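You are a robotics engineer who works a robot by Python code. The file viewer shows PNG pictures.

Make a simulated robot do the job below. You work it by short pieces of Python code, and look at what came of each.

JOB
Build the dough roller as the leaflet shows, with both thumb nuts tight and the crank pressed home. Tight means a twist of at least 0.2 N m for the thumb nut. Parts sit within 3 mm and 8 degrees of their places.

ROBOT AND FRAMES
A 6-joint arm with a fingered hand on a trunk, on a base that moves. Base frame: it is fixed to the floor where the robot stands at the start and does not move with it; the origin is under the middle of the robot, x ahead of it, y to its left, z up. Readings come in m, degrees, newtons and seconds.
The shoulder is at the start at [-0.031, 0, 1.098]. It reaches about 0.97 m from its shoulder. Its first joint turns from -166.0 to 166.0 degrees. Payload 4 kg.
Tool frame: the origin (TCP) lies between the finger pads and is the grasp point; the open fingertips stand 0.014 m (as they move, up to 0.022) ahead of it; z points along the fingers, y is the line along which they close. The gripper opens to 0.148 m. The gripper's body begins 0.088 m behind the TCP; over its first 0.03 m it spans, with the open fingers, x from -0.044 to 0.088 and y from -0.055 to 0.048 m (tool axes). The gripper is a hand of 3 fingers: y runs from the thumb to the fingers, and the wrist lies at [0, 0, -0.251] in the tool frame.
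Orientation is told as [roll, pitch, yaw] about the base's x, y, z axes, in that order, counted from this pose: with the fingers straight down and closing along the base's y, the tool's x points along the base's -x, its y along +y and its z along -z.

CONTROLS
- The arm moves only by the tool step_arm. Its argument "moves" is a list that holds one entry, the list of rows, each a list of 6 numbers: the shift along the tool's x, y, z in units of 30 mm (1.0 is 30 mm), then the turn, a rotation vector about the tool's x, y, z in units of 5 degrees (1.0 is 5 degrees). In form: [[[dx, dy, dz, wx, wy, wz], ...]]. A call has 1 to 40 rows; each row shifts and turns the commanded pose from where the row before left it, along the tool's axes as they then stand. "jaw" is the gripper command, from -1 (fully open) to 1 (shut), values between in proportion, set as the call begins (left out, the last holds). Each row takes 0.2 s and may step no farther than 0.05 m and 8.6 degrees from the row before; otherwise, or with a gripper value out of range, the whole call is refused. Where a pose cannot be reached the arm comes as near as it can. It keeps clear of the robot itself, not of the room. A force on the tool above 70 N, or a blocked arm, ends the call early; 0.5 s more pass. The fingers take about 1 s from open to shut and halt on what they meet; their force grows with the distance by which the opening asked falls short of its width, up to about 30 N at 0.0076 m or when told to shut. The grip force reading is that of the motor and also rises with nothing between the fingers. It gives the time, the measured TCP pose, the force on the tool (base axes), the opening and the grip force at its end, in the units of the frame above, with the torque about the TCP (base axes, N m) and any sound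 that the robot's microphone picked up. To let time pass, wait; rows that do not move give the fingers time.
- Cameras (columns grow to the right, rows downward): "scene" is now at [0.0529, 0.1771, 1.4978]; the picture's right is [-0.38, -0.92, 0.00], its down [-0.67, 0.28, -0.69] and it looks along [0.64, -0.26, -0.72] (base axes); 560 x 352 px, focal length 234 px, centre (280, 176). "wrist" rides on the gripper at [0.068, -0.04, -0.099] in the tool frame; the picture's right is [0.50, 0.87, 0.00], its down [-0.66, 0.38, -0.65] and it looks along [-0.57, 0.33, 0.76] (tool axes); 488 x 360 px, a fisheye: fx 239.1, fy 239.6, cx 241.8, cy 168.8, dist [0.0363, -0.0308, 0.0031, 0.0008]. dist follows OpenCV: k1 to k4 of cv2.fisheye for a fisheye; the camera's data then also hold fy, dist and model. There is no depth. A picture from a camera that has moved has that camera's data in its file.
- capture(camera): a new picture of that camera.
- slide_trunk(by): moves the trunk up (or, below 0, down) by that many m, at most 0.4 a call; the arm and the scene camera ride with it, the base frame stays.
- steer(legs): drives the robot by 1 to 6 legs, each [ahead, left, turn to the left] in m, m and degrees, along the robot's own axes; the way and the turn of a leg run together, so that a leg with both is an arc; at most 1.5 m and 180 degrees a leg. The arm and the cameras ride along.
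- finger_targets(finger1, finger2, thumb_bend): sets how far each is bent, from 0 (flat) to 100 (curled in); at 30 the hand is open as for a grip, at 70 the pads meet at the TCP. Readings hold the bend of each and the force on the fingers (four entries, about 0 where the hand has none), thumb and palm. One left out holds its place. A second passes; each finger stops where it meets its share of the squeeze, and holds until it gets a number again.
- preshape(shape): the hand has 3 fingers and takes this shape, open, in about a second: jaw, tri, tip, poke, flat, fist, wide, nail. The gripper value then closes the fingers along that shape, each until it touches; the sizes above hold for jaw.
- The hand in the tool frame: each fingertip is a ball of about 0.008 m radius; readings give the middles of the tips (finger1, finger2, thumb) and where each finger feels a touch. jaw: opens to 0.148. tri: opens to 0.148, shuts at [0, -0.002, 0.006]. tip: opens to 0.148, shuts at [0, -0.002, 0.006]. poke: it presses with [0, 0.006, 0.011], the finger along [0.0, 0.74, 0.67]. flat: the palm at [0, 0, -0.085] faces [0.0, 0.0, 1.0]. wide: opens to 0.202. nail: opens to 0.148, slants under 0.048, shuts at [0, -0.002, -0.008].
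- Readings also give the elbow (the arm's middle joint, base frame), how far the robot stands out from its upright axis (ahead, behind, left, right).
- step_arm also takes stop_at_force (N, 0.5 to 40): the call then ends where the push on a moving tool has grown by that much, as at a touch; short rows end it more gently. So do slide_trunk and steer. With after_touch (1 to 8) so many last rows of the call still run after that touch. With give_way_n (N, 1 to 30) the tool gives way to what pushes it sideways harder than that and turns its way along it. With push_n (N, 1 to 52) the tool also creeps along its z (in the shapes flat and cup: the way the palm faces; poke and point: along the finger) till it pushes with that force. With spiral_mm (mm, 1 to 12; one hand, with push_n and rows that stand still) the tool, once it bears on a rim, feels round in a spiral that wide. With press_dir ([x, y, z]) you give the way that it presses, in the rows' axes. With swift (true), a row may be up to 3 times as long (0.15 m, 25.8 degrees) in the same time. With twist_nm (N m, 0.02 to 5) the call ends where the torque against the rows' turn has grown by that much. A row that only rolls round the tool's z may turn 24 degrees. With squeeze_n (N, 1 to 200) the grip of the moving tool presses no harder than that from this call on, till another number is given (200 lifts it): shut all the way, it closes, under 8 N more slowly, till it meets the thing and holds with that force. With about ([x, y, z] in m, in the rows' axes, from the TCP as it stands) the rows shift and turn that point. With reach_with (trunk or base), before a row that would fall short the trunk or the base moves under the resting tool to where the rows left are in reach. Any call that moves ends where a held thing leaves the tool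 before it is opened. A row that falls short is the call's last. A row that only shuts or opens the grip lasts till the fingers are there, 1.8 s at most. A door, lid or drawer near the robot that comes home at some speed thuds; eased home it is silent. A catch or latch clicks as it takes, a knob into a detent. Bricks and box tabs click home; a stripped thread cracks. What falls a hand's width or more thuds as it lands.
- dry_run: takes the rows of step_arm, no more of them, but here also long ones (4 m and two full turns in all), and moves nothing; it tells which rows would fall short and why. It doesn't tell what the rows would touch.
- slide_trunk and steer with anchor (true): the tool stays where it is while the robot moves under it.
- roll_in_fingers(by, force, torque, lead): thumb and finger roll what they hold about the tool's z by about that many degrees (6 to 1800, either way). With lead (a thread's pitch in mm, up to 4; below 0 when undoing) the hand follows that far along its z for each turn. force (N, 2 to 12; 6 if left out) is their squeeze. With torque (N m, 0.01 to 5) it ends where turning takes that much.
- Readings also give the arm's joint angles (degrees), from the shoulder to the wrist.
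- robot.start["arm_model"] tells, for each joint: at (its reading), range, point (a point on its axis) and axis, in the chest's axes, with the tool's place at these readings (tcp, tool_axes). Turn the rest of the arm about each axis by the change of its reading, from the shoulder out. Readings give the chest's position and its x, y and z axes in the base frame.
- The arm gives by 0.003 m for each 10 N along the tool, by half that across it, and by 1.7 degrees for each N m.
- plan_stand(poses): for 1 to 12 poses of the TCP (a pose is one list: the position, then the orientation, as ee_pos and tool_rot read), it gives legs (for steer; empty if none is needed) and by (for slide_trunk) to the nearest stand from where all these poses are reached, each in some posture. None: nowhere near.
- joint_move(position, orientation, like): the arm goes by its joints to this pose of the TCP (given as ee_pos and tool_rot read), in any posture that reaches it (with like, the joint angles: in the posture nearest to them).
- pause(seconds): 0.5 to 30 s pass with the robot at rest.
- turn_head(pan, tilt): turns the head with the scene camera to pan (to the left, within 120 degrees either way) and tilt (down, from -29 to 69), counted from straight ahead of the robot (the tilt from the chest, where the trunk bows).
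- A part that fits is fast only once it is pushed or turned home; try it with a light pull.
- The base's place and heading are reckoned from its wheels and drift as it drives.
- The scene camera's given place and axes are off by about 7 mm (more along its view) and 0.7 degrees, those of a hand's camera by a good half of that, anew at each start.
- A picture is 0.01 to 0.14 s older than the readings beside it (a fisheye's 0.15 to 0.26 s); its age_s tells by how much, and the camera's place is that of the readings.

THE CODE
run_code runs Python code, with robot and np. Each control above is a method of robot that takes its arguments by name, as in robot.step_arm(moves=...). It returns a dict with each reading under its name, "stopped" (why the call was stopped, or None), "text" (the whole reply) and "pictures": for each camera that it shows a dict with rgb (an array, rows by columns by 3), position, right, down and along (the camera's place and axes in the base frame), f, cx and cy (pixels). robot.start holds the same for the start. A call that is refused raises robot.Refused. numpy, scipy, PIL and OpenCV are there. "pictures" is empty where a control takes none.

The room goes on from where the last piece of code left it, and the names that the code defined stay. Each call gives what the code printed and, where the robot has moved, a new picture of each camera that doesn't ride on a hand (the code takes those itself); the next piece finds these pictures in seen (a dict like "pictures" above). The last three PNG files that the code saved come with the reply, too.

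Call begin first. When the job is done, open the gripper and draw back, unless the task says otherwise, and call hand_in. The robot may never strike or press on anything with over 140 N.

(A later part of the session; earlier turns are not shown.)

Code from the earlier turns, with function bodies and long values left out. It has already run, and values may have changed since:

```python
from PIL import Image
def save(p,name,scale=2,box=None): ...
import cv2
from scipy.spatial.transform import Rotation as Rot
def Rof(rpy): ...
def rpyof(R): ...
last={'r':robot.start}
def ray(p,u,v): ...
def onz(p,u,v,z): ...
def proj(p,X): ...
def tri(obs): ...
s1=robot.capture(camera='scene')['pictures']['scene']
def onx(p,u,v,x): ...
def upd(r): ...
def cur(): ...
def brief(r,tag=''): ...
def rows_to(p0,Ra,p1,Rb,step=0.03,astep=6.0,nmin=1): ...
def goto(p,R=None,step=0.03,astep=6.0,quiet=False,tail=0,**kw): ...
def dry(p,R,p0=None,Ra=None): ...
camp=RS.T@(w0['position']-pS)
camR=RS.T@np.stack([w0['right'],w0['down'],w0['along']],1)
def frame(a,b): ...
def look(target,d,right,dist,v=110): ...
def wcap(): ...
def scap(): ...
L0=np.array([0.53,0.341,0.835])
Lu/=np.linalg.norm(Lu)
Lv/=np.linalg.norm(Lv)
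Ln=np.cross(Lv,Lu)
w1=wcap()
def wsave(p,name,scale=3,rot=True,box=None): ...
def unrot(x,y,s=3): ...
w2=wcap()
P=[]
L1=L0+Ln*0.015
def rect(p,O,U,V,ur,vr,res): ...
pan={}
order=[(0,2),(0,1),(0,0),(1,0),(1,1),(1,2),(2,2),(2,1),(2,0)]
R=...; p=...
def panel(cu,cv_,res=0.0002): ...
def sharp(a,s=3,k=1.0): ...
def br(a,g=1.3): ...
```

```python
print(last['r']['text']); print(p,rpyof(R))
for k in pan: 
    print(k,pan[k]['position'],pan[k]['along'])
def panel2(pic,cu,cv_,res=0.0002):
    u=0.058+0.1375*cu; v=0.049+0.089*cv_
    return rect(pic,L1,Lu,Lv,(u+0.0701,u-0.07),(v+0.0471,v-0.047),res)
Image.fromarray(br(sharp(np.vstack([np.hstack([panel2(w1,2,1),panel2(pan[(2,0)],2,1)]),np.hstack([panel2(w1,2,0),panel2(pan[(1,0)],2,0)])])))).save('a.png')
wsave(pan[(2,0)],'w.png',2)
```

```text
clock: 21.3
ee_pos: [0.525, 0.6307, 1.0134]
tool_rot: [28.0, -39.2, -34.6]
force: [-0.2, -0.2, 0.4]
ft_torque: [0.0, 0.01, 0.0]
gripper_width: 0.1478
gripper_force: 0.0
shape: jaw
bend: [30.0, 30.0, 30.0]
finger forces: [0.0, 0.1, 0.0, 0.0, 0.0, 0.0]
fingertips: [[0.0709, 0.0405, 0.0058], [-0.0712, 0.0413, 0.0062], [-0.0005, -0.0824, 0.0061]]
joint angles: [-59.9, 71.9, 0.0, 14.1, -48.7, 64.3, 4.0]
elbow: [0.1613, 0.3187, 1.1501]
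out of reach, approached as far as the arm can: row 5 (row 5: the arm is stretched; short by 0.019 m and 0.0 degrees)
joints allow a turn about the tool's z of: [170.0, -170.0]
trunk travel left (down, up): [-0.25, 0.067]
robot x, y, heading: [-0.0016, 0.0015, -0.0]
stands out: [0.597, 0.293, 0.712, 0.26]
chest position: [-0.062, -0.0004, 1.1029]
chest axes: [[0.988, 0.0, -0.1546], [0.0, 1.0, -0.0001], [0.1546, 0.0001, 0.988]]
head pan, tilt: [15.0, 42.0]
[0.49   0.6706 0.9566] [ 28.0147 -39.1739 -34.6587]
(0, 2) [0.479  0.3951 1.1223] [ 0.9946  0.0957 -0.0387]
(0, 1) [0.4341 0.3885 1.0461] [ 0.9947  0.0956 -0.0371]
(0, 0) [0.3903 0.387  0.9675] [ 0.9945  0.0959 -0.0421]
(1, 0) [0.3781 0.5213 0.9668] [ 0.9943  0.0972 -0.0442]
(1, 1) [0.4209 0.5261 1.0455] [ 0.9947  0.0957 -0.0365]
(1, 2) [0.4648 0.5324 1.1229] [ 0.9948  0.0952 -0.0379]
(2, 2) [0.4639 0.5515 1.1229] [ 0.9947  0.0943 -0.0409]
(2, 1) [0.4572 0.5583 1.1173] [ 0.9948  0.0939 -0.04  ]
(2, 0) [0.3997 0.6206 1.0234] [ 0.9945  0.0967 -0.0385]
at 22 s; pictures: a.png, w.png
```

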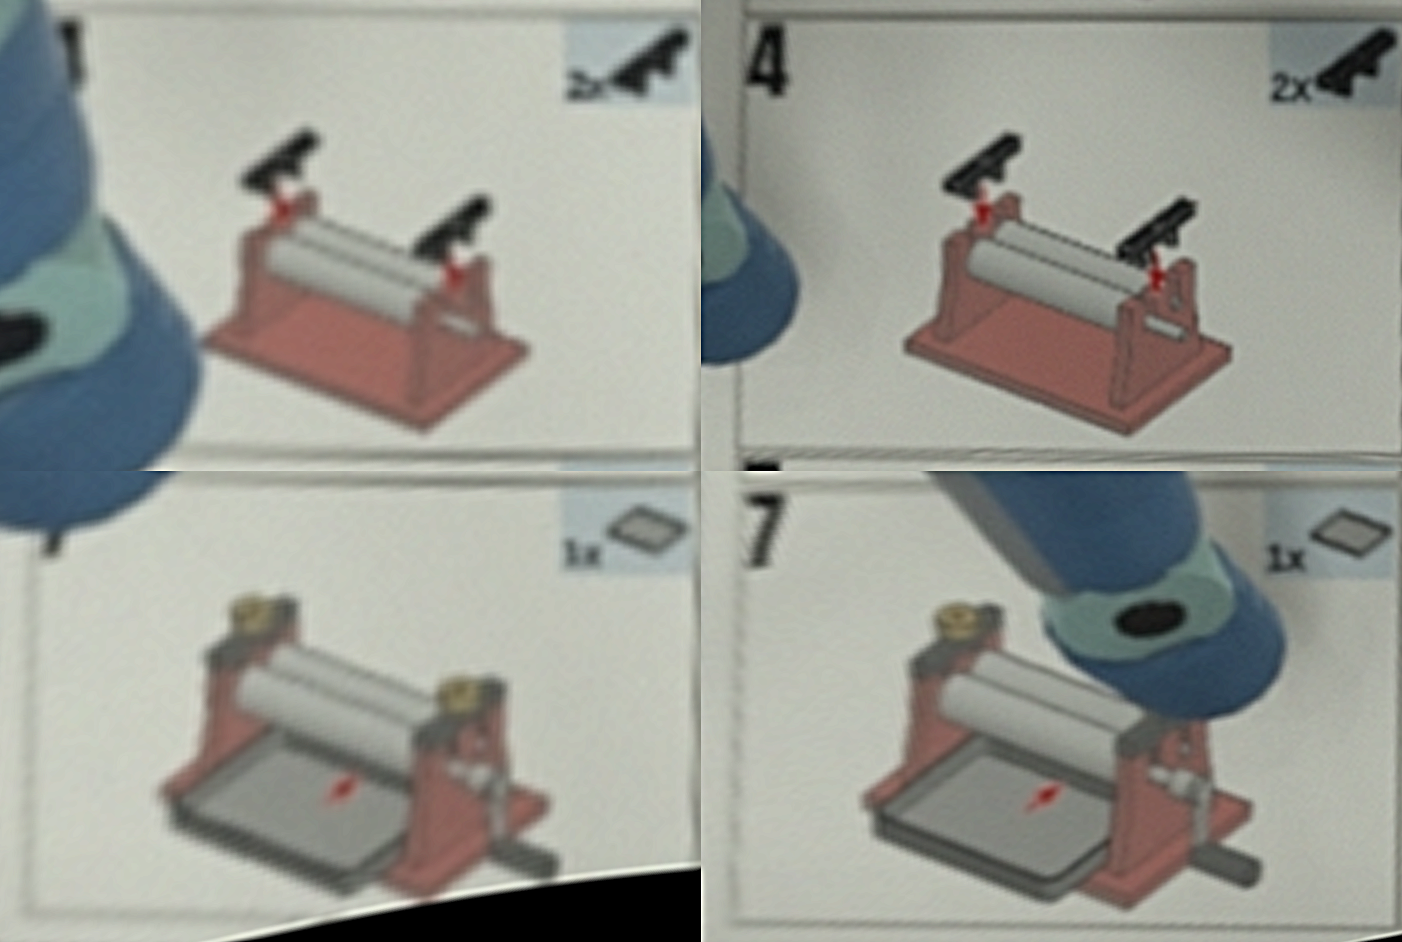

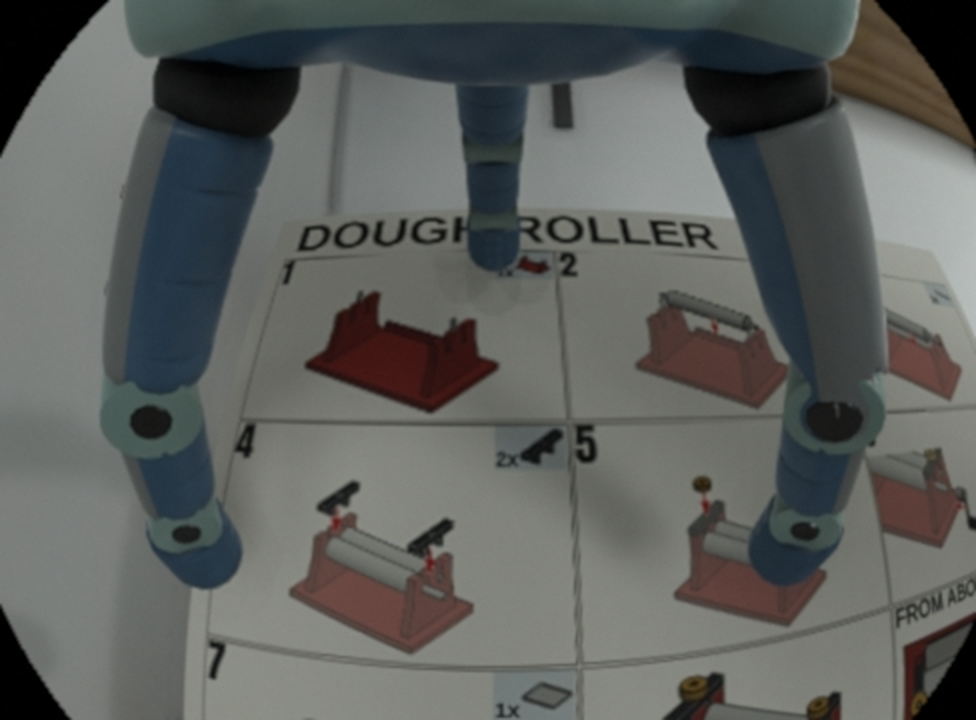

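```python
STD={'stopped','clock','ee_pos','tool_rot','force','ft_torque','gripper_width','gripper_force','shape','bend','finger forces','fingertips','joint angles','elbow','trunk travel left (down, up)','robot x, y, heading','stands out','chest position','chest axes','head pan, tilt','text','pictures',"joints allow a turn about the tool's z of"}
def extra(r): return {k:v for k,v in r.items() if k not in STD}
def brief(r,tag=''):
    print(tag,'t',r['clock'],'pos',r['ee_pos'],'rot',r['tool_rot'],'F',r['force'],'T',r['ft_torque'],'w',r['gripper_width'],'gf',r['gripper_force'],'ff',r['finger forces'],'STOP:'+str(r['stopped']) if r['stopped'] else '', extra(r) or '')
def short(r): return any('out of reach' in k for k in r)
def goto(p,R=None,step=0.03,astep=6.0,quiet=False,tail=0,**kw):
    p0,Ra=cur()
    if R is None: R=Ra
    rows=rows_to(p0,Ra,p,R,step,astep)+[[0.]*6]*tail
    while rows:
        r=upd(robot.step_arm(moves=[rows[:40]],**kw)); rows=rows[40:]
        if r['stopped'] or short(r): break
    if not quiet or r['stopped'] or extra(r): brief(r,'goto')
    return r
print(extra(last['r']))
p0,Ra=cur()
goto(p0+Ln*0.08+[0,-0.15,0.03])
Rd=Rof([0,0,0])
p,R=look([0.68,0.12,0.84],[0.35,0.03,-0.93],[0,1,0],0.33,110)
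print(p,rpyof(R),dry(p,R))
```

```text
{'out of reach, approached as far as the arm can': 'row 5 (row 5: the arm is stretched; short by 0.019 m and 0.0 degrees)'}
goto t 23.7 pos [0.4564, 0.4755, 1.0831] rot [28.3, -39.1, -34.6] F [0.8, 1.3, -0.7] T [-0.01, -0.03, 0.04] w 0.1478 gf 0.0 ff [0.0, 0.0, 0.1, 0.0, 0.0, 0.0]  
[0.631  0.1126 1.0434] [ -1.7654   6.108  -29.4348] every row is in reach
fingertips at the last pose, as now bent (base frame): [[0.587, 0.183, 1.042], [0.71, 0.113, 1.027], [0.588, 0.041, 1.038]]
at 24 s; pictures: scene
```

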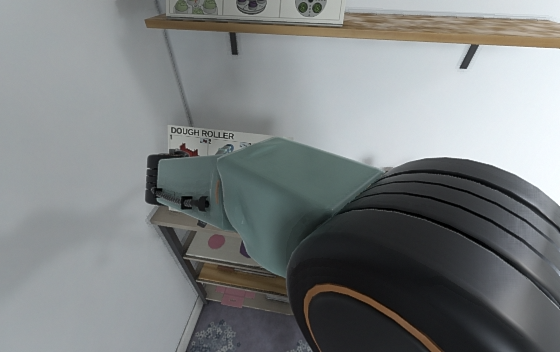

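```python
for z in (1.38,1.40,1.42): print(z,onz(s1,437/3,62/3,z),onz(s1,1679/3,114/3,z))
print(tri([(w2,*unrot(1371,298)),(w1,*unrot(1437,277)),(s1,1390/3,207/3)]))
print(tri([(w2,*unrot(1350,196)),(w1,*unrot(1429,180))]))
goto([0.40,0.0,1.10],Rof([0,0,-30]))
poses=[[0.888,-0.107,0.855,0,-15,0],[0.855,0.16,0.855,0,-15,0],[0.57,-0.09,0.85,0,0,0],[0.77,-0.2,0.97,0,0,0],[0.76,0.23,0.85,0,0,0],[0.55,0.1,0.86,0,0,0]]
print(robot.plan_stand(poses=poses)['text'])
poses=[[0.888,-0.107,0.855,0,0,0],[0.855,0.16,0.855,0,0,0]]
print(robot.plan_stand(poses=poses)['text'])
print(last['r']['text'])
robot.turn_head(pan=-10,tilt=69)
save(scap(),'s.png',2)
```

```text
1.38 [0.7721 0.8482 1.38  ] [ 0.8241 -0.2339  1.38  ]
1.4 [0.6579 0.7496 1.4   ] [ 0.7016 -0.159   1.4   ]
1.42 [0.5438 0.6509 1.42  ] [ 0.5791 -0.0841  1.42  ]
(array([ 0.9013, -0.1104,  1.2711]), [[1.9, 1.5], [0.3, 0.4], [1.6, 2.5]])
(array([ 0.9262, -0.1412,  1.3887]), [[0.1, -0.4], [-0.2, 0.4]])
goto t 27.4 pos [0.3988, -0.0007, 1.0987] rot [0.4, 0.0, -30.2] F [0.5, -0.3, -0.5] T [0.0, 0.02, 0.0] w 0.1478 gf 0.0 ff [0.1, 0.0, 0.1, 0.0, 0.1, 0.0]  
legs: [[0.225, 0.0, 0.0]]
by: 0.0
legs: [[0.225, 0.0, 0.0], [0.0, 0.0, 60.0]]
by: 0.0
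clock: 27.4
ee_pos: [0.3988, -0.0007, 1.0987]
tool_rot: [0.4, 0.0, -30.2]
force: [0.5, -0.3, -0.5]
ft_torque: [0.0, 0.02, 0.0]
gripper_width: 0.1478
gripper_force: 0.0
shape: jaw
bend: [30.0, 30.0, 30.0]
finger forces: [0.1, 0.0, 0.1, 0.0, 0.1, 0.0]
fingertips: [[0.0709, 0.0405, 0.0058], [-0.0712, 0.0413, 0.0062], [-0.0005, -0.0824, 0.0061]]
joint angles: [0.3, 0.6, 0.0, 105.5, 0.4, 64.9, -60.2]
elbow: [0.0653, 0.0012, 1.4632]
joints allow a turn about the tool's z of: [230.0, -110.0]
trunk travel left (down, up): [-0.25, 0.067]
robot x, y, heading: [-0.0016, 0.0015, -0.0]
stands out: [0.489, 0.293, 0.349, 0.26]
chest position: [-0.0621, -0.0006, 1.1029]
chest axes: [[0.988, 0.0, -0.1546], [0.0, 1.0, 0.0001], [0.1546, -0.0001, 0.988]]
head pan, tilt: [15.0, 42.0]
at 29 s; pictures: scene, s.png
```

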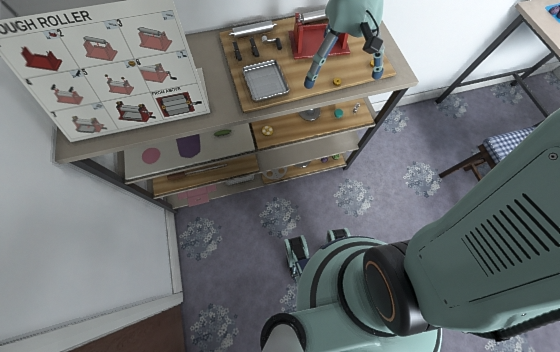

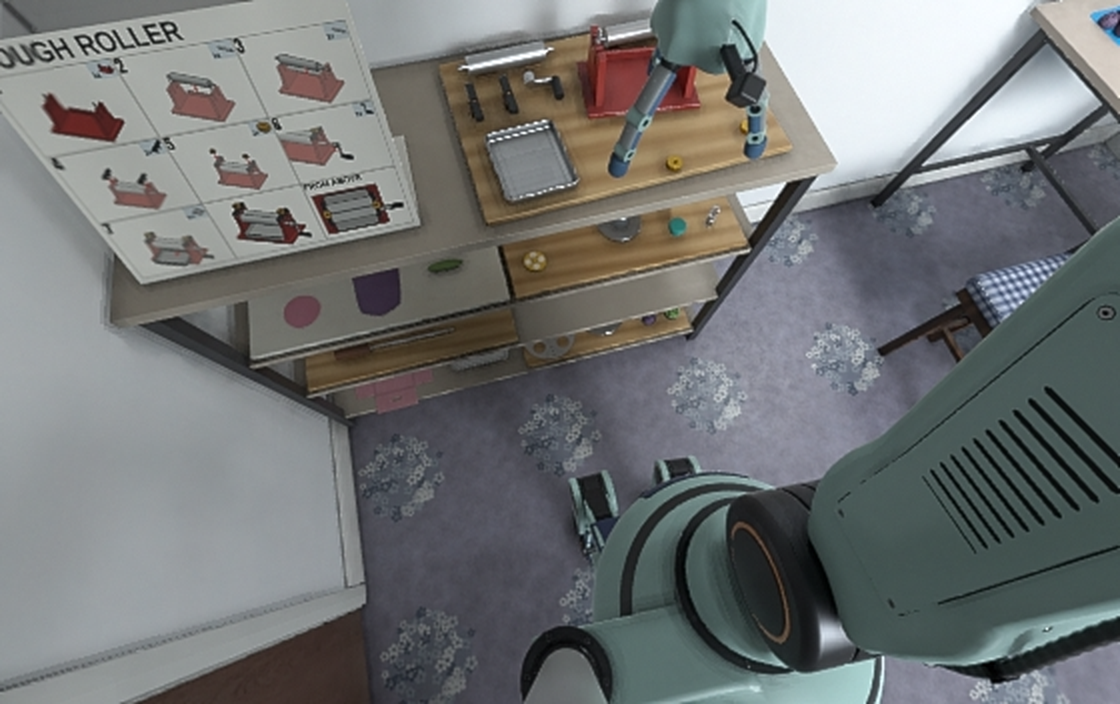

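```python
s2=scap()
print('foot',onz(s2,595/2,475/2,0.03),onz(s2,595/2,475/2,0.1),onz(s2,678/2,460/2,0.05))
print('leg floor',onz(s2,692/2,338/2,0),onz(s2,350/2,422/2,0))
print('top edge',onz(s2,835/2,165/2,0.83),onz(s2,110/2,322/2,0.83))
goto([0.33,0.0,1.08],Rof([0,0,-30]))
print(last['r']['stands out'],last['r']['elbow'])
```

```text
foot [0.1748 0.0677 0.03  ] [0.1678 0.0742 0.1   ] [ 0.1721 -0.1836  0.05  ]
leg floor [ 0.5659 -0.353   0.    ] [0.4756 0.801  0.    ]
top edge [ 0.5362 -0.3755  0.83  ] [0.4427 0.8147 0.83  ]
goto t 29.8 pos [0.3308, -0.0001, 1.0794] rot [-0.3, 0.0, -29.7] F [-0.5, -0.4, 1.1] T [0.01, 0.01, -0.02] w 0.1478 gf 0.0 ff [0.1, 0.1, 0.0, 0.0, 0.0, 0.0]  
[0.421, 0.293, 0.342, 0.26] [0.0131, 0.0004, 1.4713]
at 30 s; pictures: scene
```

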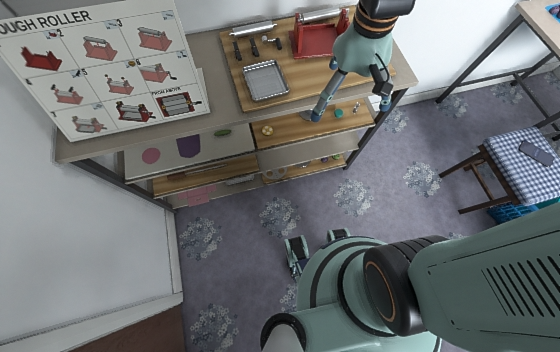

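```python
goto([0.30,0.0,1.04],Rof([0,0,-30]))
r=upd(robot.steer(legs=[[0.23,0,0]]))
print(r['text'])
r=upd(robot.turn_head(pan=-15,tilt=52))
s3=scap(); save(s3,'s.png',3)
w3=wcap(); wsave(w3,'w.png',2)
```

```text
goto t 30.6 pos [0.2986, 0.0013, 1.0419] rot [-0.4, 0.1, -30.3] F [0.2, 0.3, -0.6] T [-0.01, 0.0, 0.02] w 0.1478 gf 0.1 ff [0.0, 0.1, 0.0, 0.0, 0.0, 0.0]  
clock: 32.6
ee_pos: [0.5345, 0.0019, 1.0419]
tool_rot: [-0.4, 0.1, -30.3]
force: [0.0, -0.7, -0.3]
ft_torque: [0.0, 0.01, 0.04]
gripper_width: 0.1478
gripper_force: 0.0
shape: jaw
bend: [30.0, 30.0, 30.0]
finger forces: [0.1, 0.0, 0.0, 0.0, 0.1, 0.0]
fingertips: [[0.0709, 0.0405, 0.0058], [-0.0712, 0.0413, 0.0062], [-0.0005, -0.0824, 0.0061]]
joint angles: [-0.4, -9.6, 0.0, 128.2, -0.4, 52.8, -59.1]
elbow: [0.237, 0.0027, 1.4737]
trunk travel left (down, up): [-0.249, 0.067]
robot x, y, heading: [0.2291, 0.0017, -0.0]
stands out: [0.39, 0.293, 0.342, 0.26]
chest position: [0.1745, -0.0002, 1.1025]
chest axes: [[0.9879, 0.0001, -0.1549], [-0.0001, 1.0, 0.0], [0.1549, 0.0, 0.9879]]
head pan, tilt: [-10.1, 68.8]
at 34 s; pictures: scene, s.png, w.png
```

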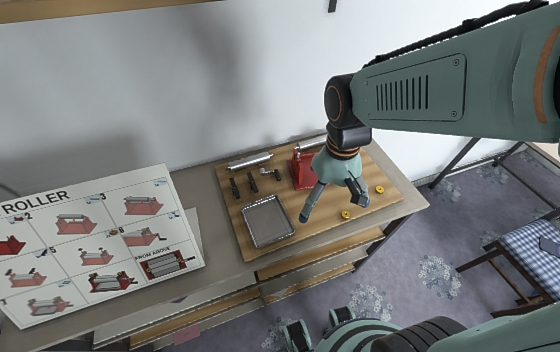

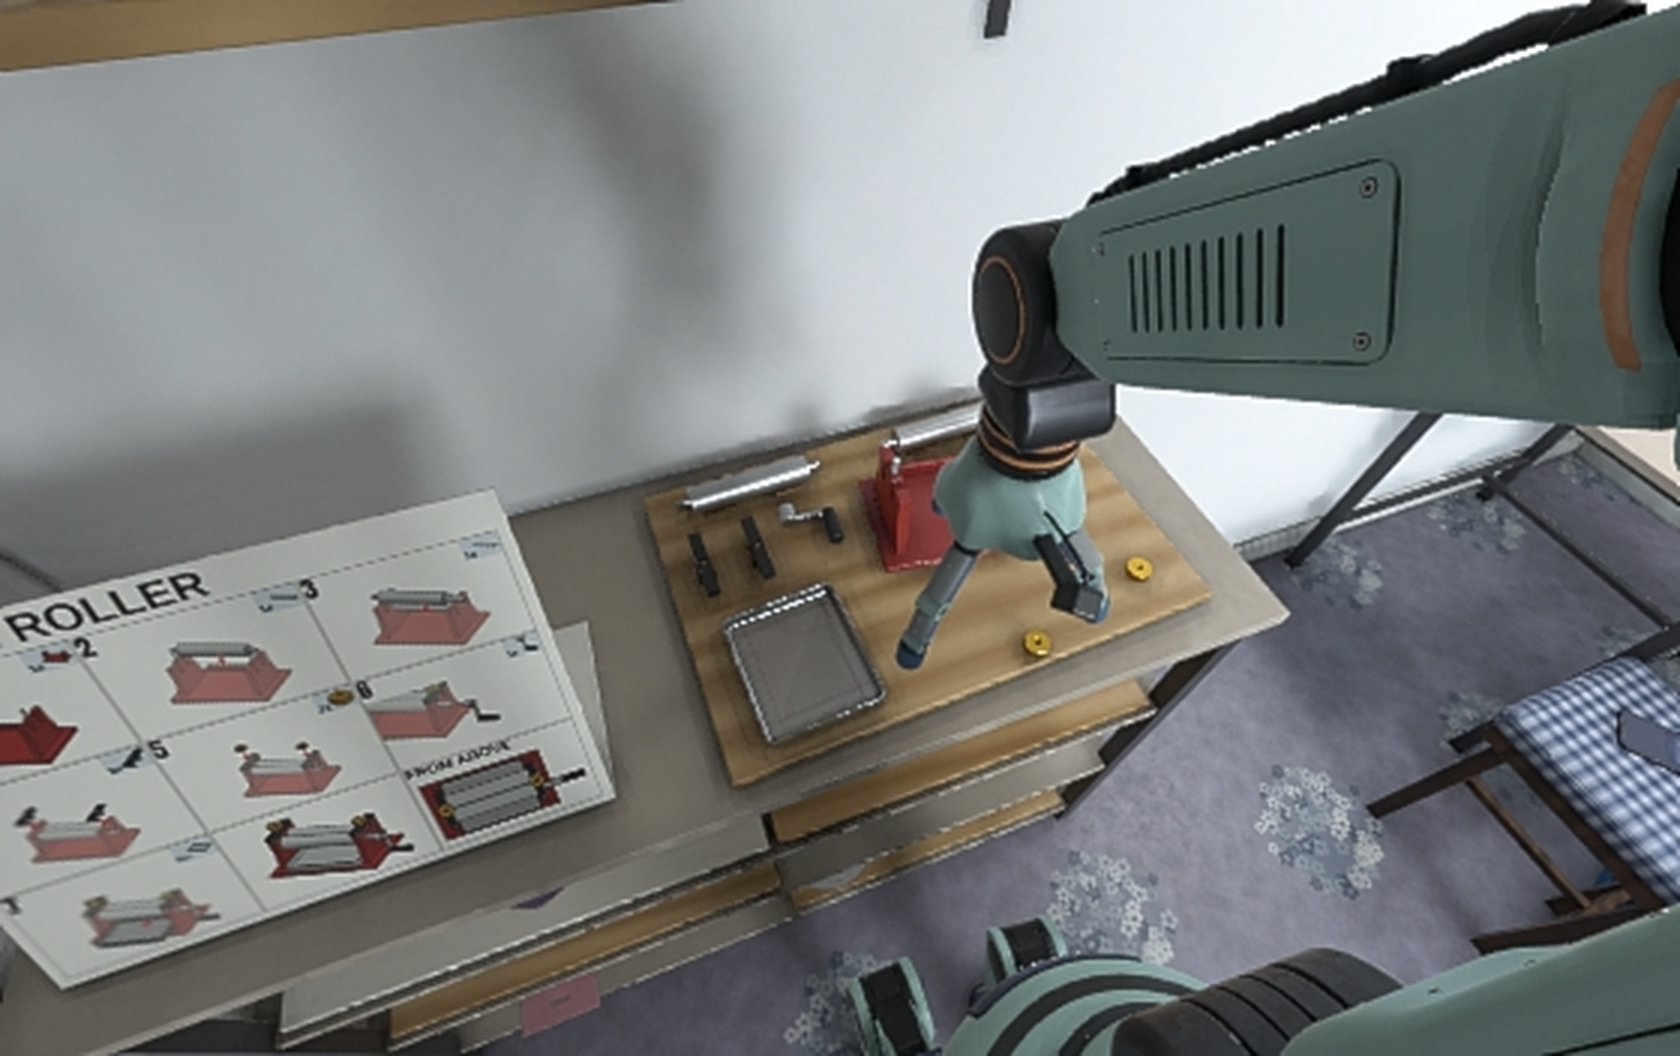

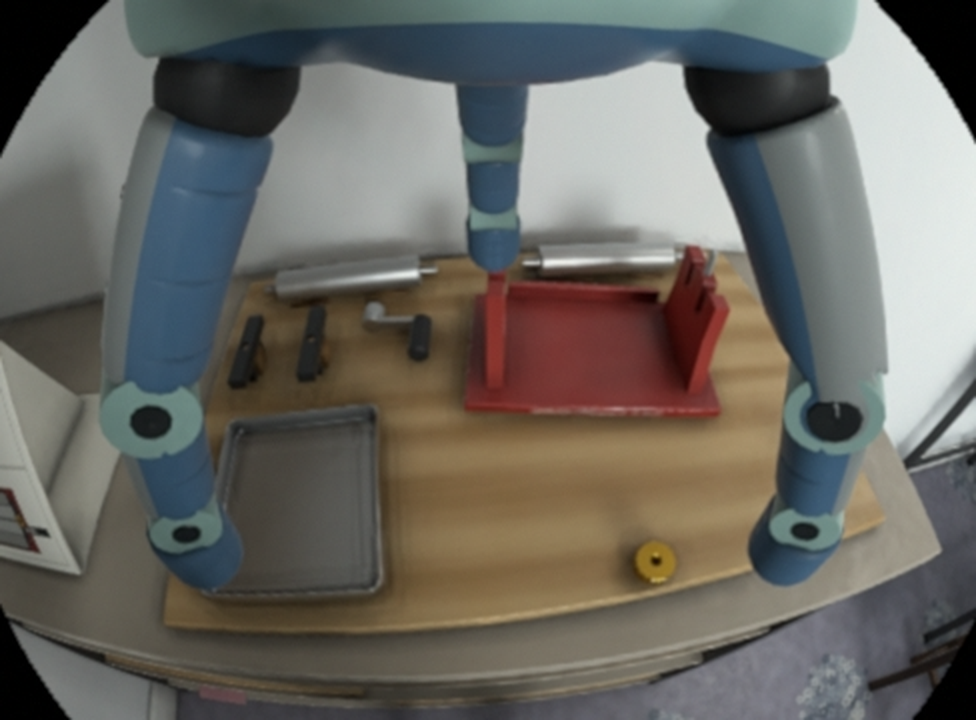

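```python
import pickle
V={}
def view(name,wait=0.5):
    if wait: r=upd(robot.pause(seconds=wait))
    w=wcap(); w['tp'],w['tR']=cur(); w['tips']=np.array(last['r']['fingertips']); w['q']=last['r']['joint angles']; V[name]=w
    return w
view('a0')
def hand_pts(p,R):
    pts=[t for t in np.array(last['r']['fingertips'])]+[np.array([0,0,-0.251]),camp]
    return np.array([p+R@t for t in pts])
def wallx(y): return 0.925-0.093*y
def lookat(name,target,az,el,dist,v=110,go=True):
    a=np.radians(az); e=np.radians(el)
    d=np.array([np.cos(a)*np.cos(e),np.sin(a)*np.cos(e),-np.sin(e)])
    p,R=look(target,d,[-np.sin(a),np.cos(a),0],dist,v)
    H=hand_pts(p,R)
    t=dry(p,R)
    print(name,p,rpyof(R).round(0),'tipz',H[:3,2].round(3),'wall',np.min(wallx(H[:,1])-H[:,0]).round(3),'wrist',H[3].round(2),t.split('\n')[0])
    return p,R
F=[0.765,-0.075,0.89]
plan={}
plan['a1']=lookat('a1',F,0,60,0.25)
plan['a2']=lookat('a2',F,-45,50,0.27)
plan['a3']=lookat('a3',F,45,50,0.27)
plan['a4']=lookat('a4',F,80,50,0.27)
plan['a5']=lookat('a5',F,-80,50,0.27)
plan['a6']=lookat('a6',[0.79,0.15,0.85],0,60,0.22)
plan['a7']=lookat('a7',[0.79,0.15,0.85],50,55,0.27)
plan['a8']=lookat('a8',[0.6,-0.15,0.85],0,60,0.22)
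plan['a9']=lookat('a9',[0.62,0.14,0.85],0,60,0.22)
```

```text
a1 [ 0.7234 -0.0761  1.0135] [  2.  -3. -30.] tipz [1.005 1.012 1.005] wall 0.126 wrist [ 0.71 -0.08  1.26] every row is in reach
a2 [ 0.711  -0.0226  1.0197] [  7. -11. -76.] tipz [1.005 1.032 1.005] wall 0.164 wrist [0.67 0.02 1.26] every row is in reach
a3 [ 0.7126 -0.129   1.0197] [  7. -11.  14.] tipz [1.005 1.032 1.005] wall 0.161 wrist [ 0.67 -0.17  1.26] every row is in reach
a4 [ 0.753  -0.1493  1.0197] [  7. -11.  49.] tipz [1.005 1.032 1.005] wall 0.127 wrist [ 0.74 -0.21  1.26] every row is in reach
a5 [ 0.7508 -0.0011  1.0197] [   7.  -11. -111.] tipz [1.005 1.032 1.005] wall 0.107 wrist [0.74 0.06 1.26] every row is in reach
a6 [0.7634 0.1489 0.9475] [  2.  -3. -30.] tipz [0.939 0.946 0.939] wall 0.065 wrist [0.75 0.15 1.2 ] every row is in reach
a7 [0.7499 0.1005 0.9858] [ 4. -7. 20.] tipz [0.974 0.991 0.974] wall 0.107 wrist [0.73 0.07 1.23] every row is in reach
a8 [ 0.5734 -0.1511  0.9475] [  2.  -3. -30.] tipz [0.939 0.946 0.939] wall 0.283 wrist [ 0.56 -0.15  1.2 ] every row is in reach
a9 [0.5934 0.1389 0.9475] [  2.  -3. -30.] tipz [0.939 0.946 0.939] wall 0.236 wrist [0.58 0.14 1.2 ] every row is in reach
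at 34 s; pictures: scene
```

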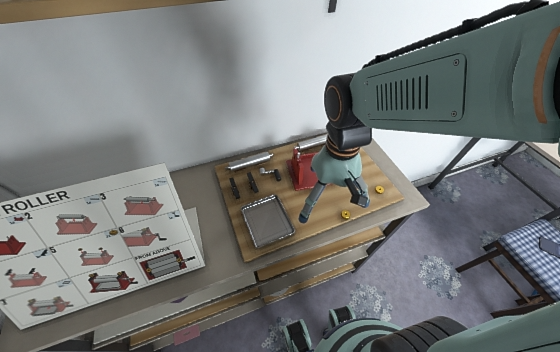

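```python
for n in ['a5','a2','a1','a3','a4']:
    r=goto(*plan[n],quiet=True)
    if r['stopped']: break
    view(n)
def tile(names,name,scale=2,box=(60,0,428,230),cols=2):
    ims=[]
    for n in names:
        im=Image.fromarray(V[n]['rgb']).crop(box); im=im.resize((int(im.width*scale),int(im.height*scale)),Image.LANCZOS).rotate(180); ims.append(np.array(im))
    while len(ims)%cols: ims.append(ims[0]*0)
    Image.fromarray(np.vstack([np.hstack(ims[i:i+cols]) for i in range(0,len(ims),cols)])).save(name)
tile(['a5','a2','a3','a4'],'a.png')
wsave(V['a1'],'w.png',3)
for n,w in V.items():
    print(n,w['tR'].T@(w['position']-w['tp']),np.degrees(Rot.from_matrix((w['tR'].T@np.stack([w['right'],w['down'],w['along']],1))@camR.T).as_rotvec()))
```

```text
a0 [ 0.0686 -0.0402 -0.0991] [ 0.0882 -0.0304  0.0901]
a5 [ 0.0702 -0.0396 -0.0995] [0.0764 0.0425 0.0836]
a2 [ 0.068  -0.0393 -0.1005] [ 0.1762 -0.1065  0.0646]
a1 [ 0.0674 -0.0386 -0.0996] [ 0.1376  0.0064 -0.0275]
a3 [ 0.0676 -0.0386 -0.1   ] [0.0968 0.0708 0.0775]
a4 [ 0.0658 -0.0391 -0.0991] [0.1043 0.1234 0.0299]
at 47 s; pictures: scene, a.png, w.png
```

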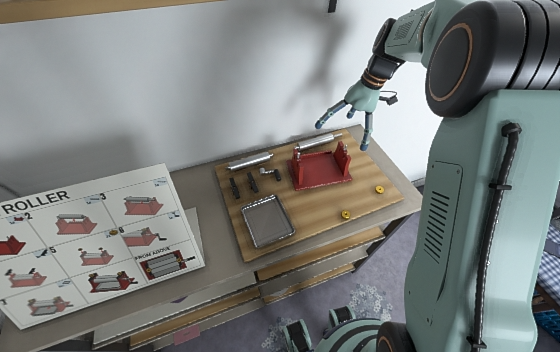

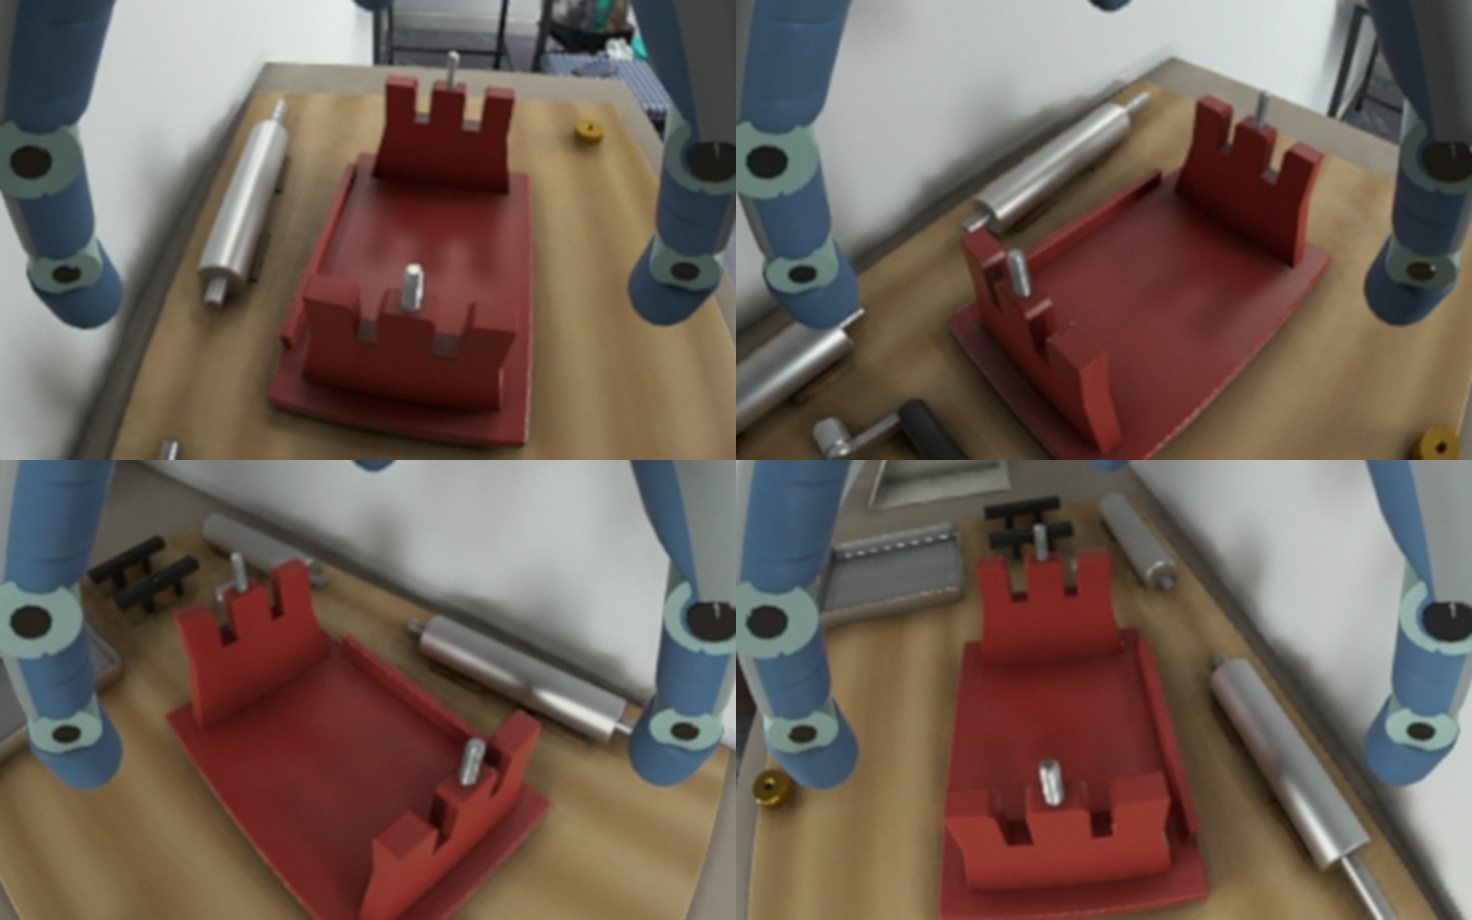

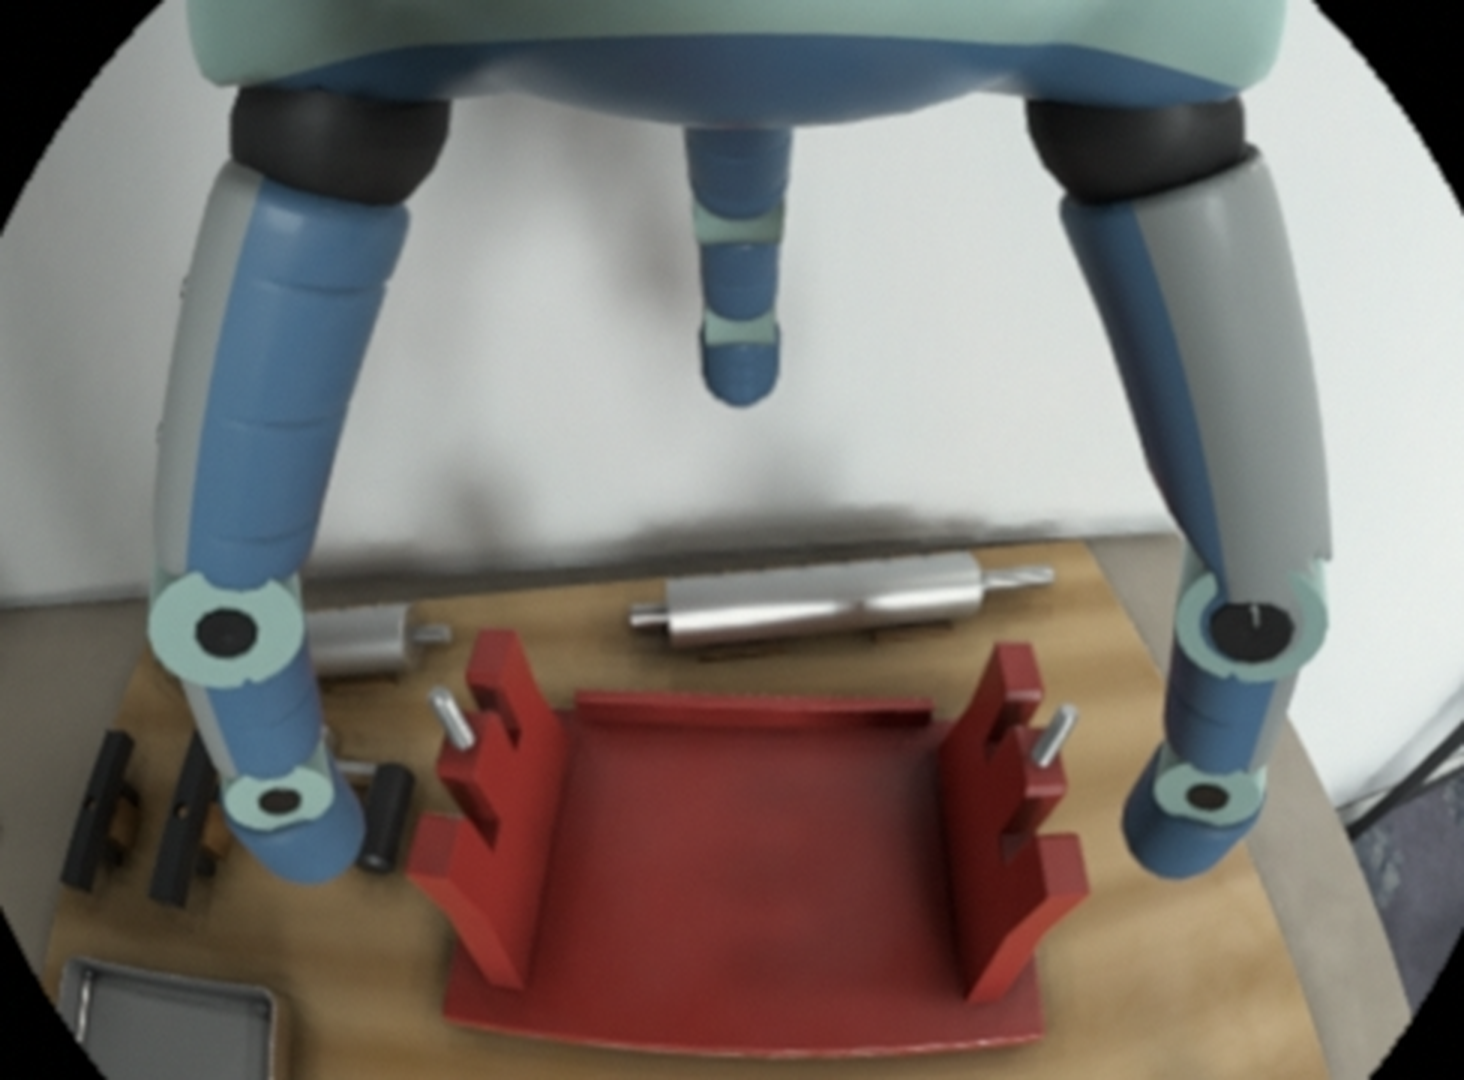

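```python
for n in ['a7','a6','a9']:
    if n=='a7': goto([0.72,0.05,1.02],plan['a7'][1],quiet=True)
    r=goto(*plan[n],quiet=True)
    if r['stopped']: break
    view(n)
goto([0.58,0.0,0.98],quiet=True); view('a10')
goto(*plan['a8']); view('a8')
wsave(V['a6'],'a.png',4,box=(70,0,418,230)); wsave(V['a7'],'b.png',4,box=(70,0,418,230))
tile(['a9','a8','a10','a0'],'c.png')
```

```text
goto t 59.1 pos [0.5722, -0.1523, 0.9483] rot [1.4, -2.3, -30.2] F [0.2, 0.3, 0.1] T [0.01, -0.03, -0.02] w 0.1478 gf 0.1 ff [0.0, 0.1, 0.0, 0.0, 0.0, 0.1]
at 60 s; pictures: scene, a.png, b.png, c.png
```

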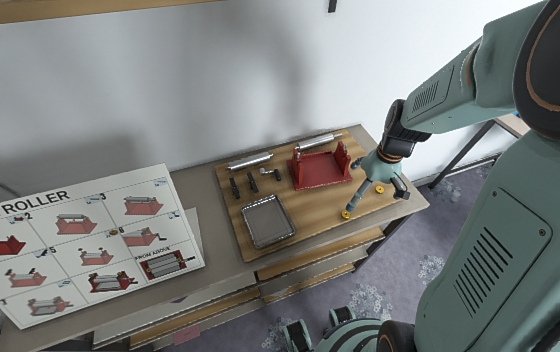

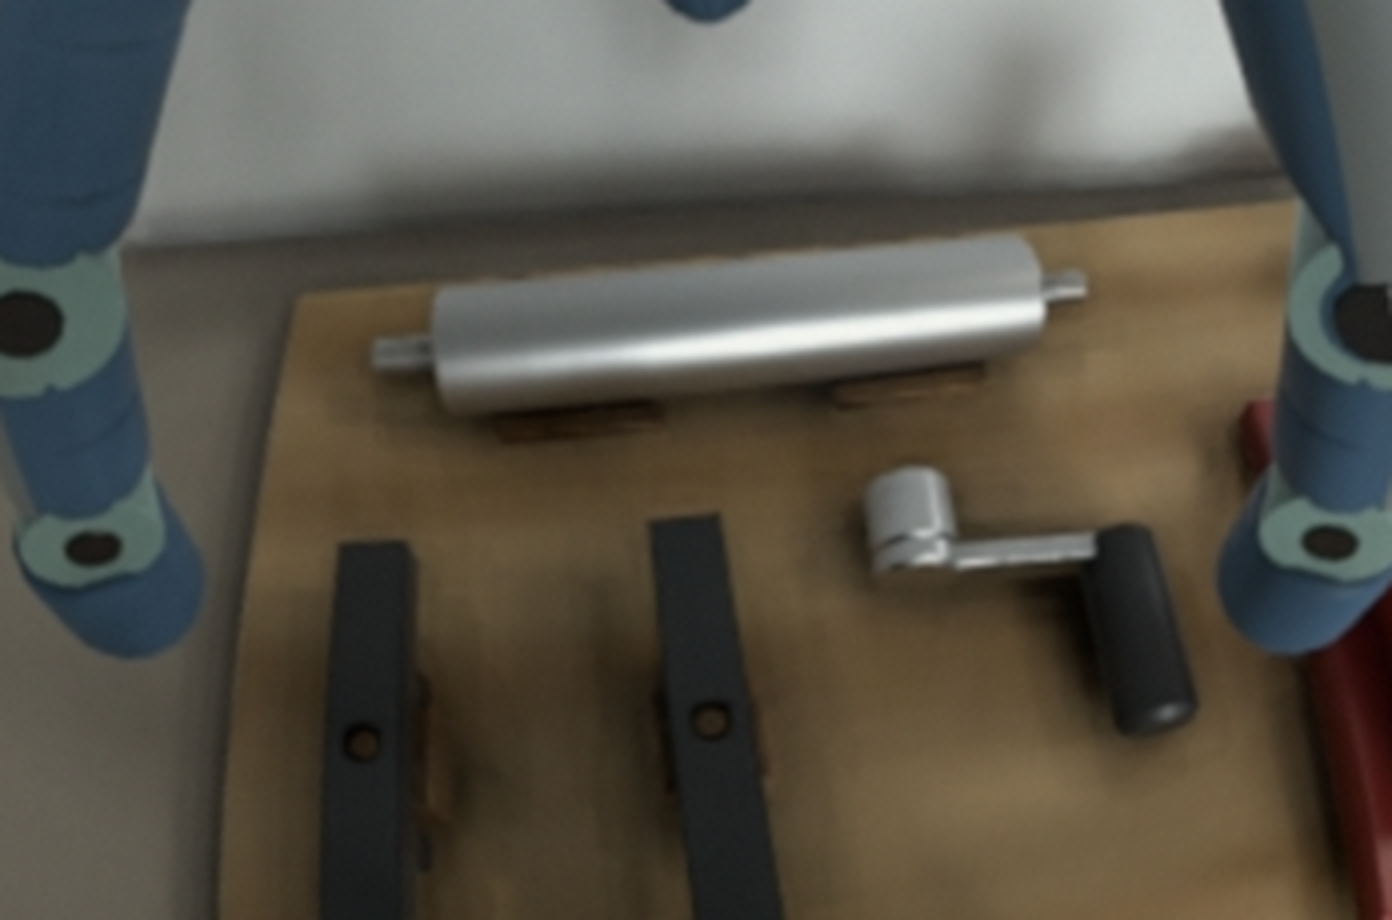

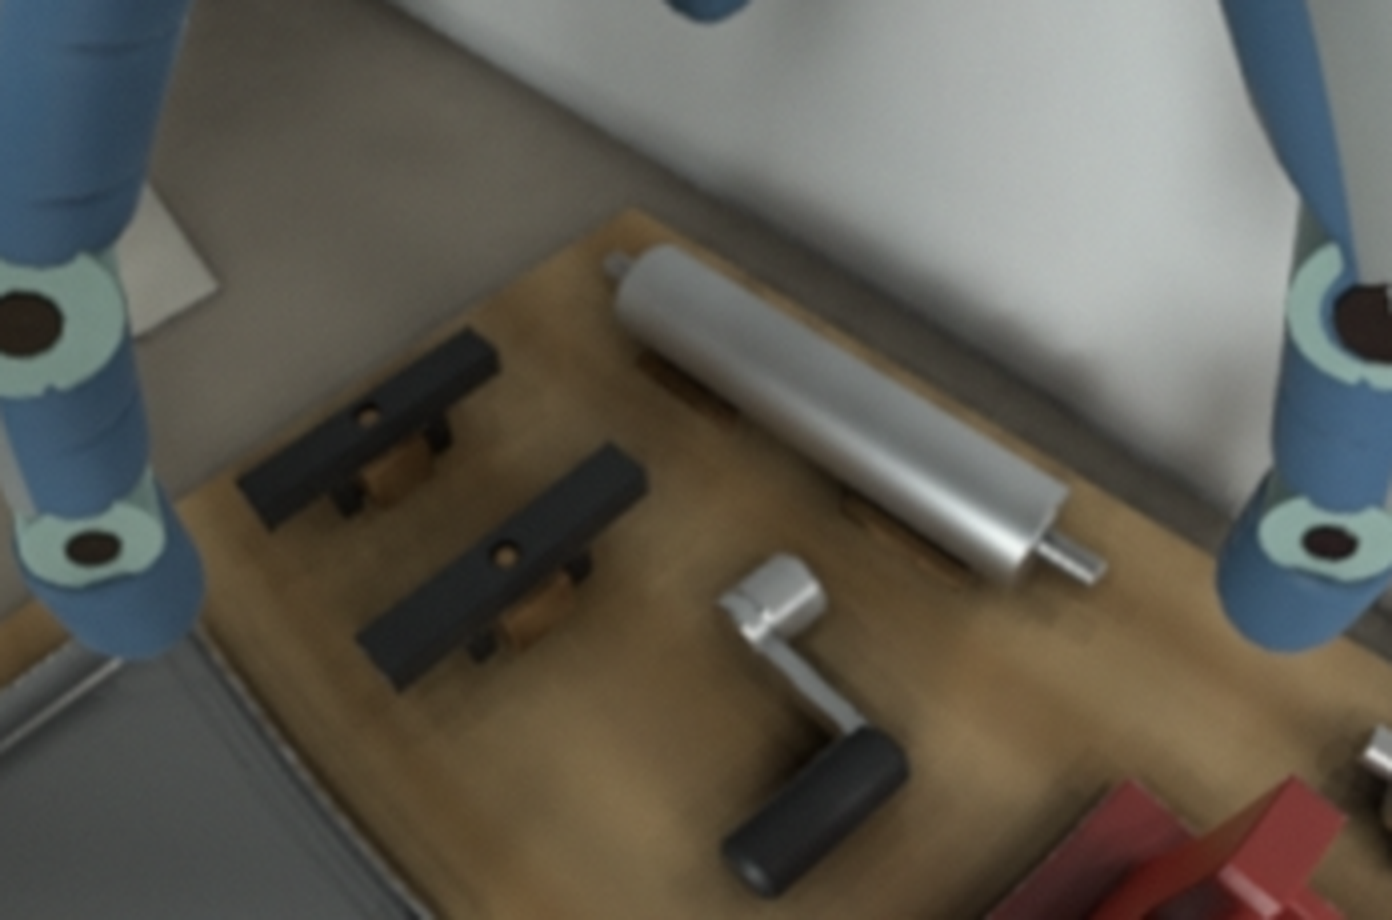

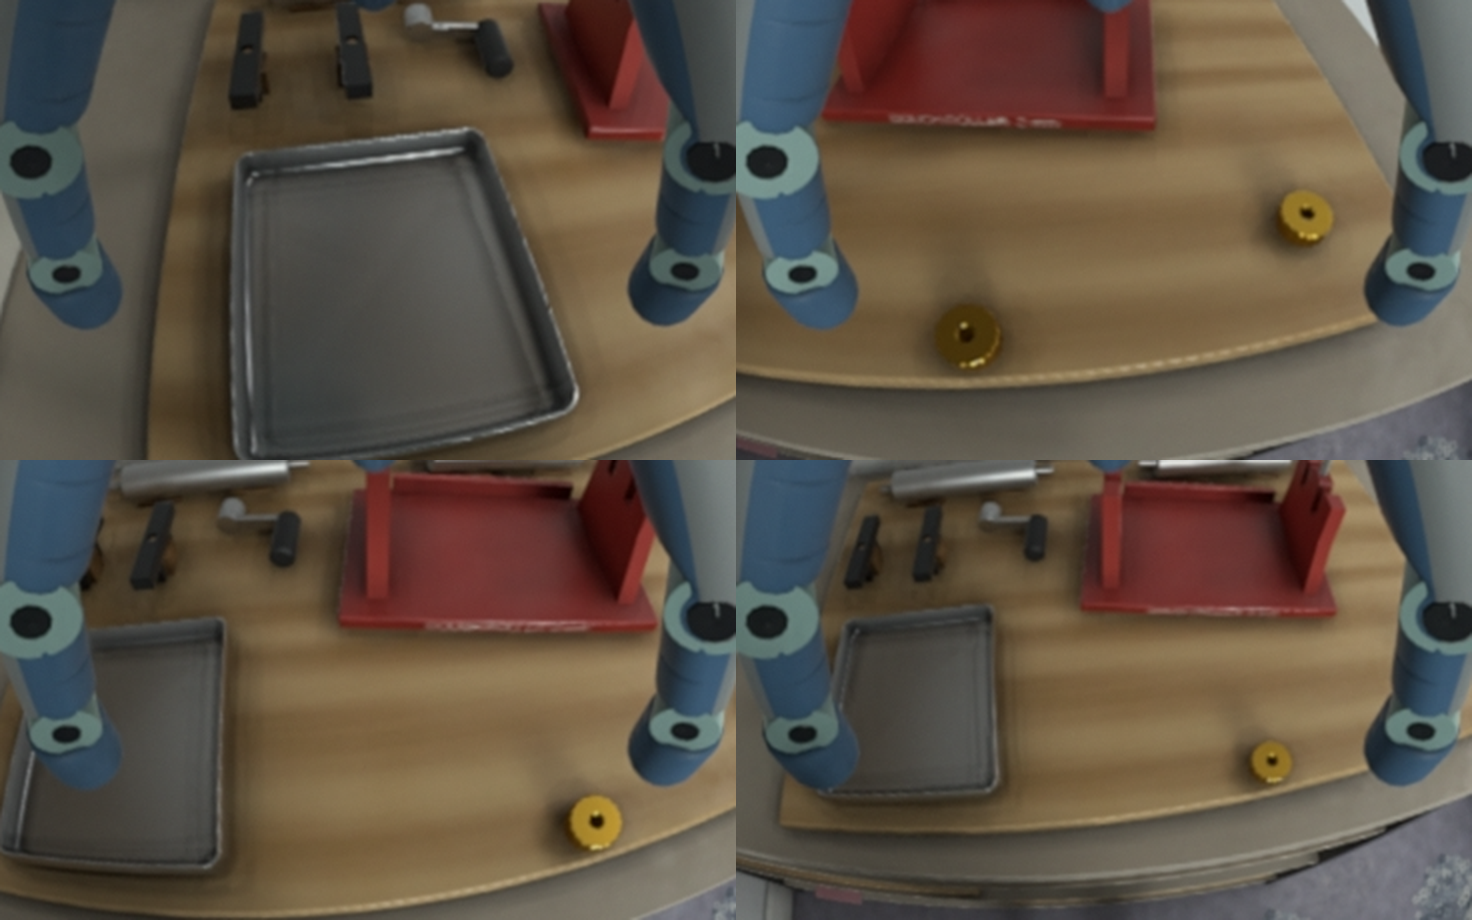

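```python
from scipy.optimize import least_squares
def T2(x,y): return (428-(x%736)/2-0.5,230-(y%460)/2-0.5)
def T4(x,y): return (418-x/4-0.5,230-y/4-0.5)
T3=unrot
OBS={'a5':(T2,dict(SR=(453,55),SL=(413,270),BR=(359,155),FR=(528,174),BL=(268,400),FL=(526,442),n2=(591,130),bBR=(254,93),tBR=(266,62))),
'a2':(T2,dict(SR=(1264,94),SL=(1017,255),BL=(948,320),FR=(1330,258),n1=(1441,447),tBR=(1173,58))),
'a3':(T2,dict(SL=(237,555),SR=(475,747),FL=(167,716),BR=(550,802),c2=(157,579))),
'a4':(T2,dict(SL=(1040,527),SR=(1049,767),FL=(964,644),BL=(1138,630),BR=(1208,893),n1=(769,785))),
'a1':(T3,dict(SL=(439,695),SR=(1069,711),FL=(445,1012),FR=(1043,1031),c1=(91,805),c2=(183,811),bBR=(1083,543))),
'a6':(T4,dict(c1=(362,742),c2=(711,721),bBL=(300,296),c2bl=(649,521),c1bl=(338,543),BL=(1248,402))),
'a7':(T4,dict(c1=(367,414),c2=(505,553),bBL=(634,207),c2bl=(610,441),c1bl=(469,326),BL=(1130,778))),
'a9':(T2,dict(c1=(247,47),c2=(353,39),FL=(588,130))),
'a8':(T2,dict(n1=(966,333),n2=(1307,212),FR=(1155,116),FL=(825,111))),
'a10':(T2,dict(n1=(597,820),FL=(339,617),FR=(657,623),c2=(157,538))),
'a0':(T2,dict(n1=(1272,761),FL=(1082,604),FR=(1336,609)))}
obs=[(v,k,*f(*xy)) for v,(f,d) in OBS.items() for k,xy in d.items()]
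keys=sorted({o[1] for o in obs})
def Rc(w): return np.stack([w['right'],w['down'],w['along']],1)
camp0=np.array([0.068,-0.0395,-0.0995])
def corr(w,h,src='cam'):
    q=dict(w)
    if src=='cam': P,R=np.array(w['position']),Rc(w)
    else: P,R=w['tp']+w['tR']@camp0,w['tR']@camR
    q['position']=P+R@h[:3]; R=R@Rot.from_rotvec(h[3:6]).as_matrix()
    q['right'],q['down'],q['along']=R.T
    return q
X0=np.array([tri([(V[v],u,vv) for v,k2,u,vv in obs if k2==k])[0] for k in keys])
for src in('tool','cam'):
    def res(x):
        h=x[:6];X=x[6:].reshape(-1,3); C={v:corr(V[v],h,src) for v in OBS}
        return np.concatenate([proj(C[v],X[keys.index(k)])[0]-[u,vv] for v,k,u,vv in obs]+[h[:3]/0.004*0.5,h[3:]/0.008*0.5])
    so=least_squares(res,np.r_[np.zeros(6),X0.ravel()],loss='soft_l1')
    e=so.fun[:-6].reshape(-1,2)
    cov=np.linalg.inv(so.jac.T@so.jac)*e.var()
    print(src,'rms',np.sqrt((e**2).mean()),'h',so.x[:3],np.degrees(so.x[3:6]),'sd',np.sqrt(np.diag(cov))[:6])
    print([(o[0],o[1],q.round(1).tolist()) for o,q in zip(obs,e) if np.hypot(*q)>1.3])
H=so.x[:6]; PT=dict(zip(keys,so.x[6:].reshape(-1,3)))
for k in keys: print(k,PT[k])
```

```text
tool rms 0.567708857508239 h [ 0.     -0.0025  0.0033] [-0.5092  0.1356  0.3601] sd [0.0005 0.0013 0.0012 0.0023 0.0017 0.0012]
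[('a5', 'FL', [1.3, -0.7]), ('a3', 'SL', [1.6, -0.5]), ('a8', 'n1', [-0.3, 1.3]), ('a8', 'FL', [1.7, 0.9]), ('a10', 'c2', [1.4, -0.4])]
cam rms 0.6741982562056545 h [0.     0.0004 0.0013] [-0.4485  0.424   0.3207] sd [0.0006 0.0016 0.0015 0.0028 0.0021 0.0014]
[('a5', 'BL', [-0.4, 2.1]), ('a2', 'SL', [1.4, -1.0]), ('a4', 'FL', [-1.6, 0.5]), ('a4', 'BR', [-1.4, -0.1]), ('a6', 'c2', [0.1, 1.5]), ('a8', 'FL', [1.5, -0.1]), ('a10', 'n1', [-1.3, 0.7]), ('a10', 'FL', [-1.8, -0.3]), ('a10', 'FR', [-1.0, 1.7])]
BL [0.8029 0.0163 0.864 ]
BR [ 0.7945 -0.1805  0.8632]
FL [0.675  0.0223 0.8643]
FR [ 0.6668 -0.1754  0.8656]
SL [ 0.7381 -0.0019  0.967 ]
SR [ 0.7306 -0.158   0.967 ]
bBL [0.8534 0.2667 0.8498]
bBR [ 0.923  -0.2762  0.8452]
c1 [0.722  0.2092 0.8834]
c1bl [0.7621 0.2227 0.8798]
c2 [0.7299 0.1499 0.8817]
c2bl [0.7685 0.1614 0.8818]
n1 [ 0.5495 -0.0964  0.868 ]
n2 [ 0.6047 -0.2418  0.8664]
tBR [ 0.9485 -0.3699  0.829 ]
at 60 s; pictures: none, as the robot has not moved
```

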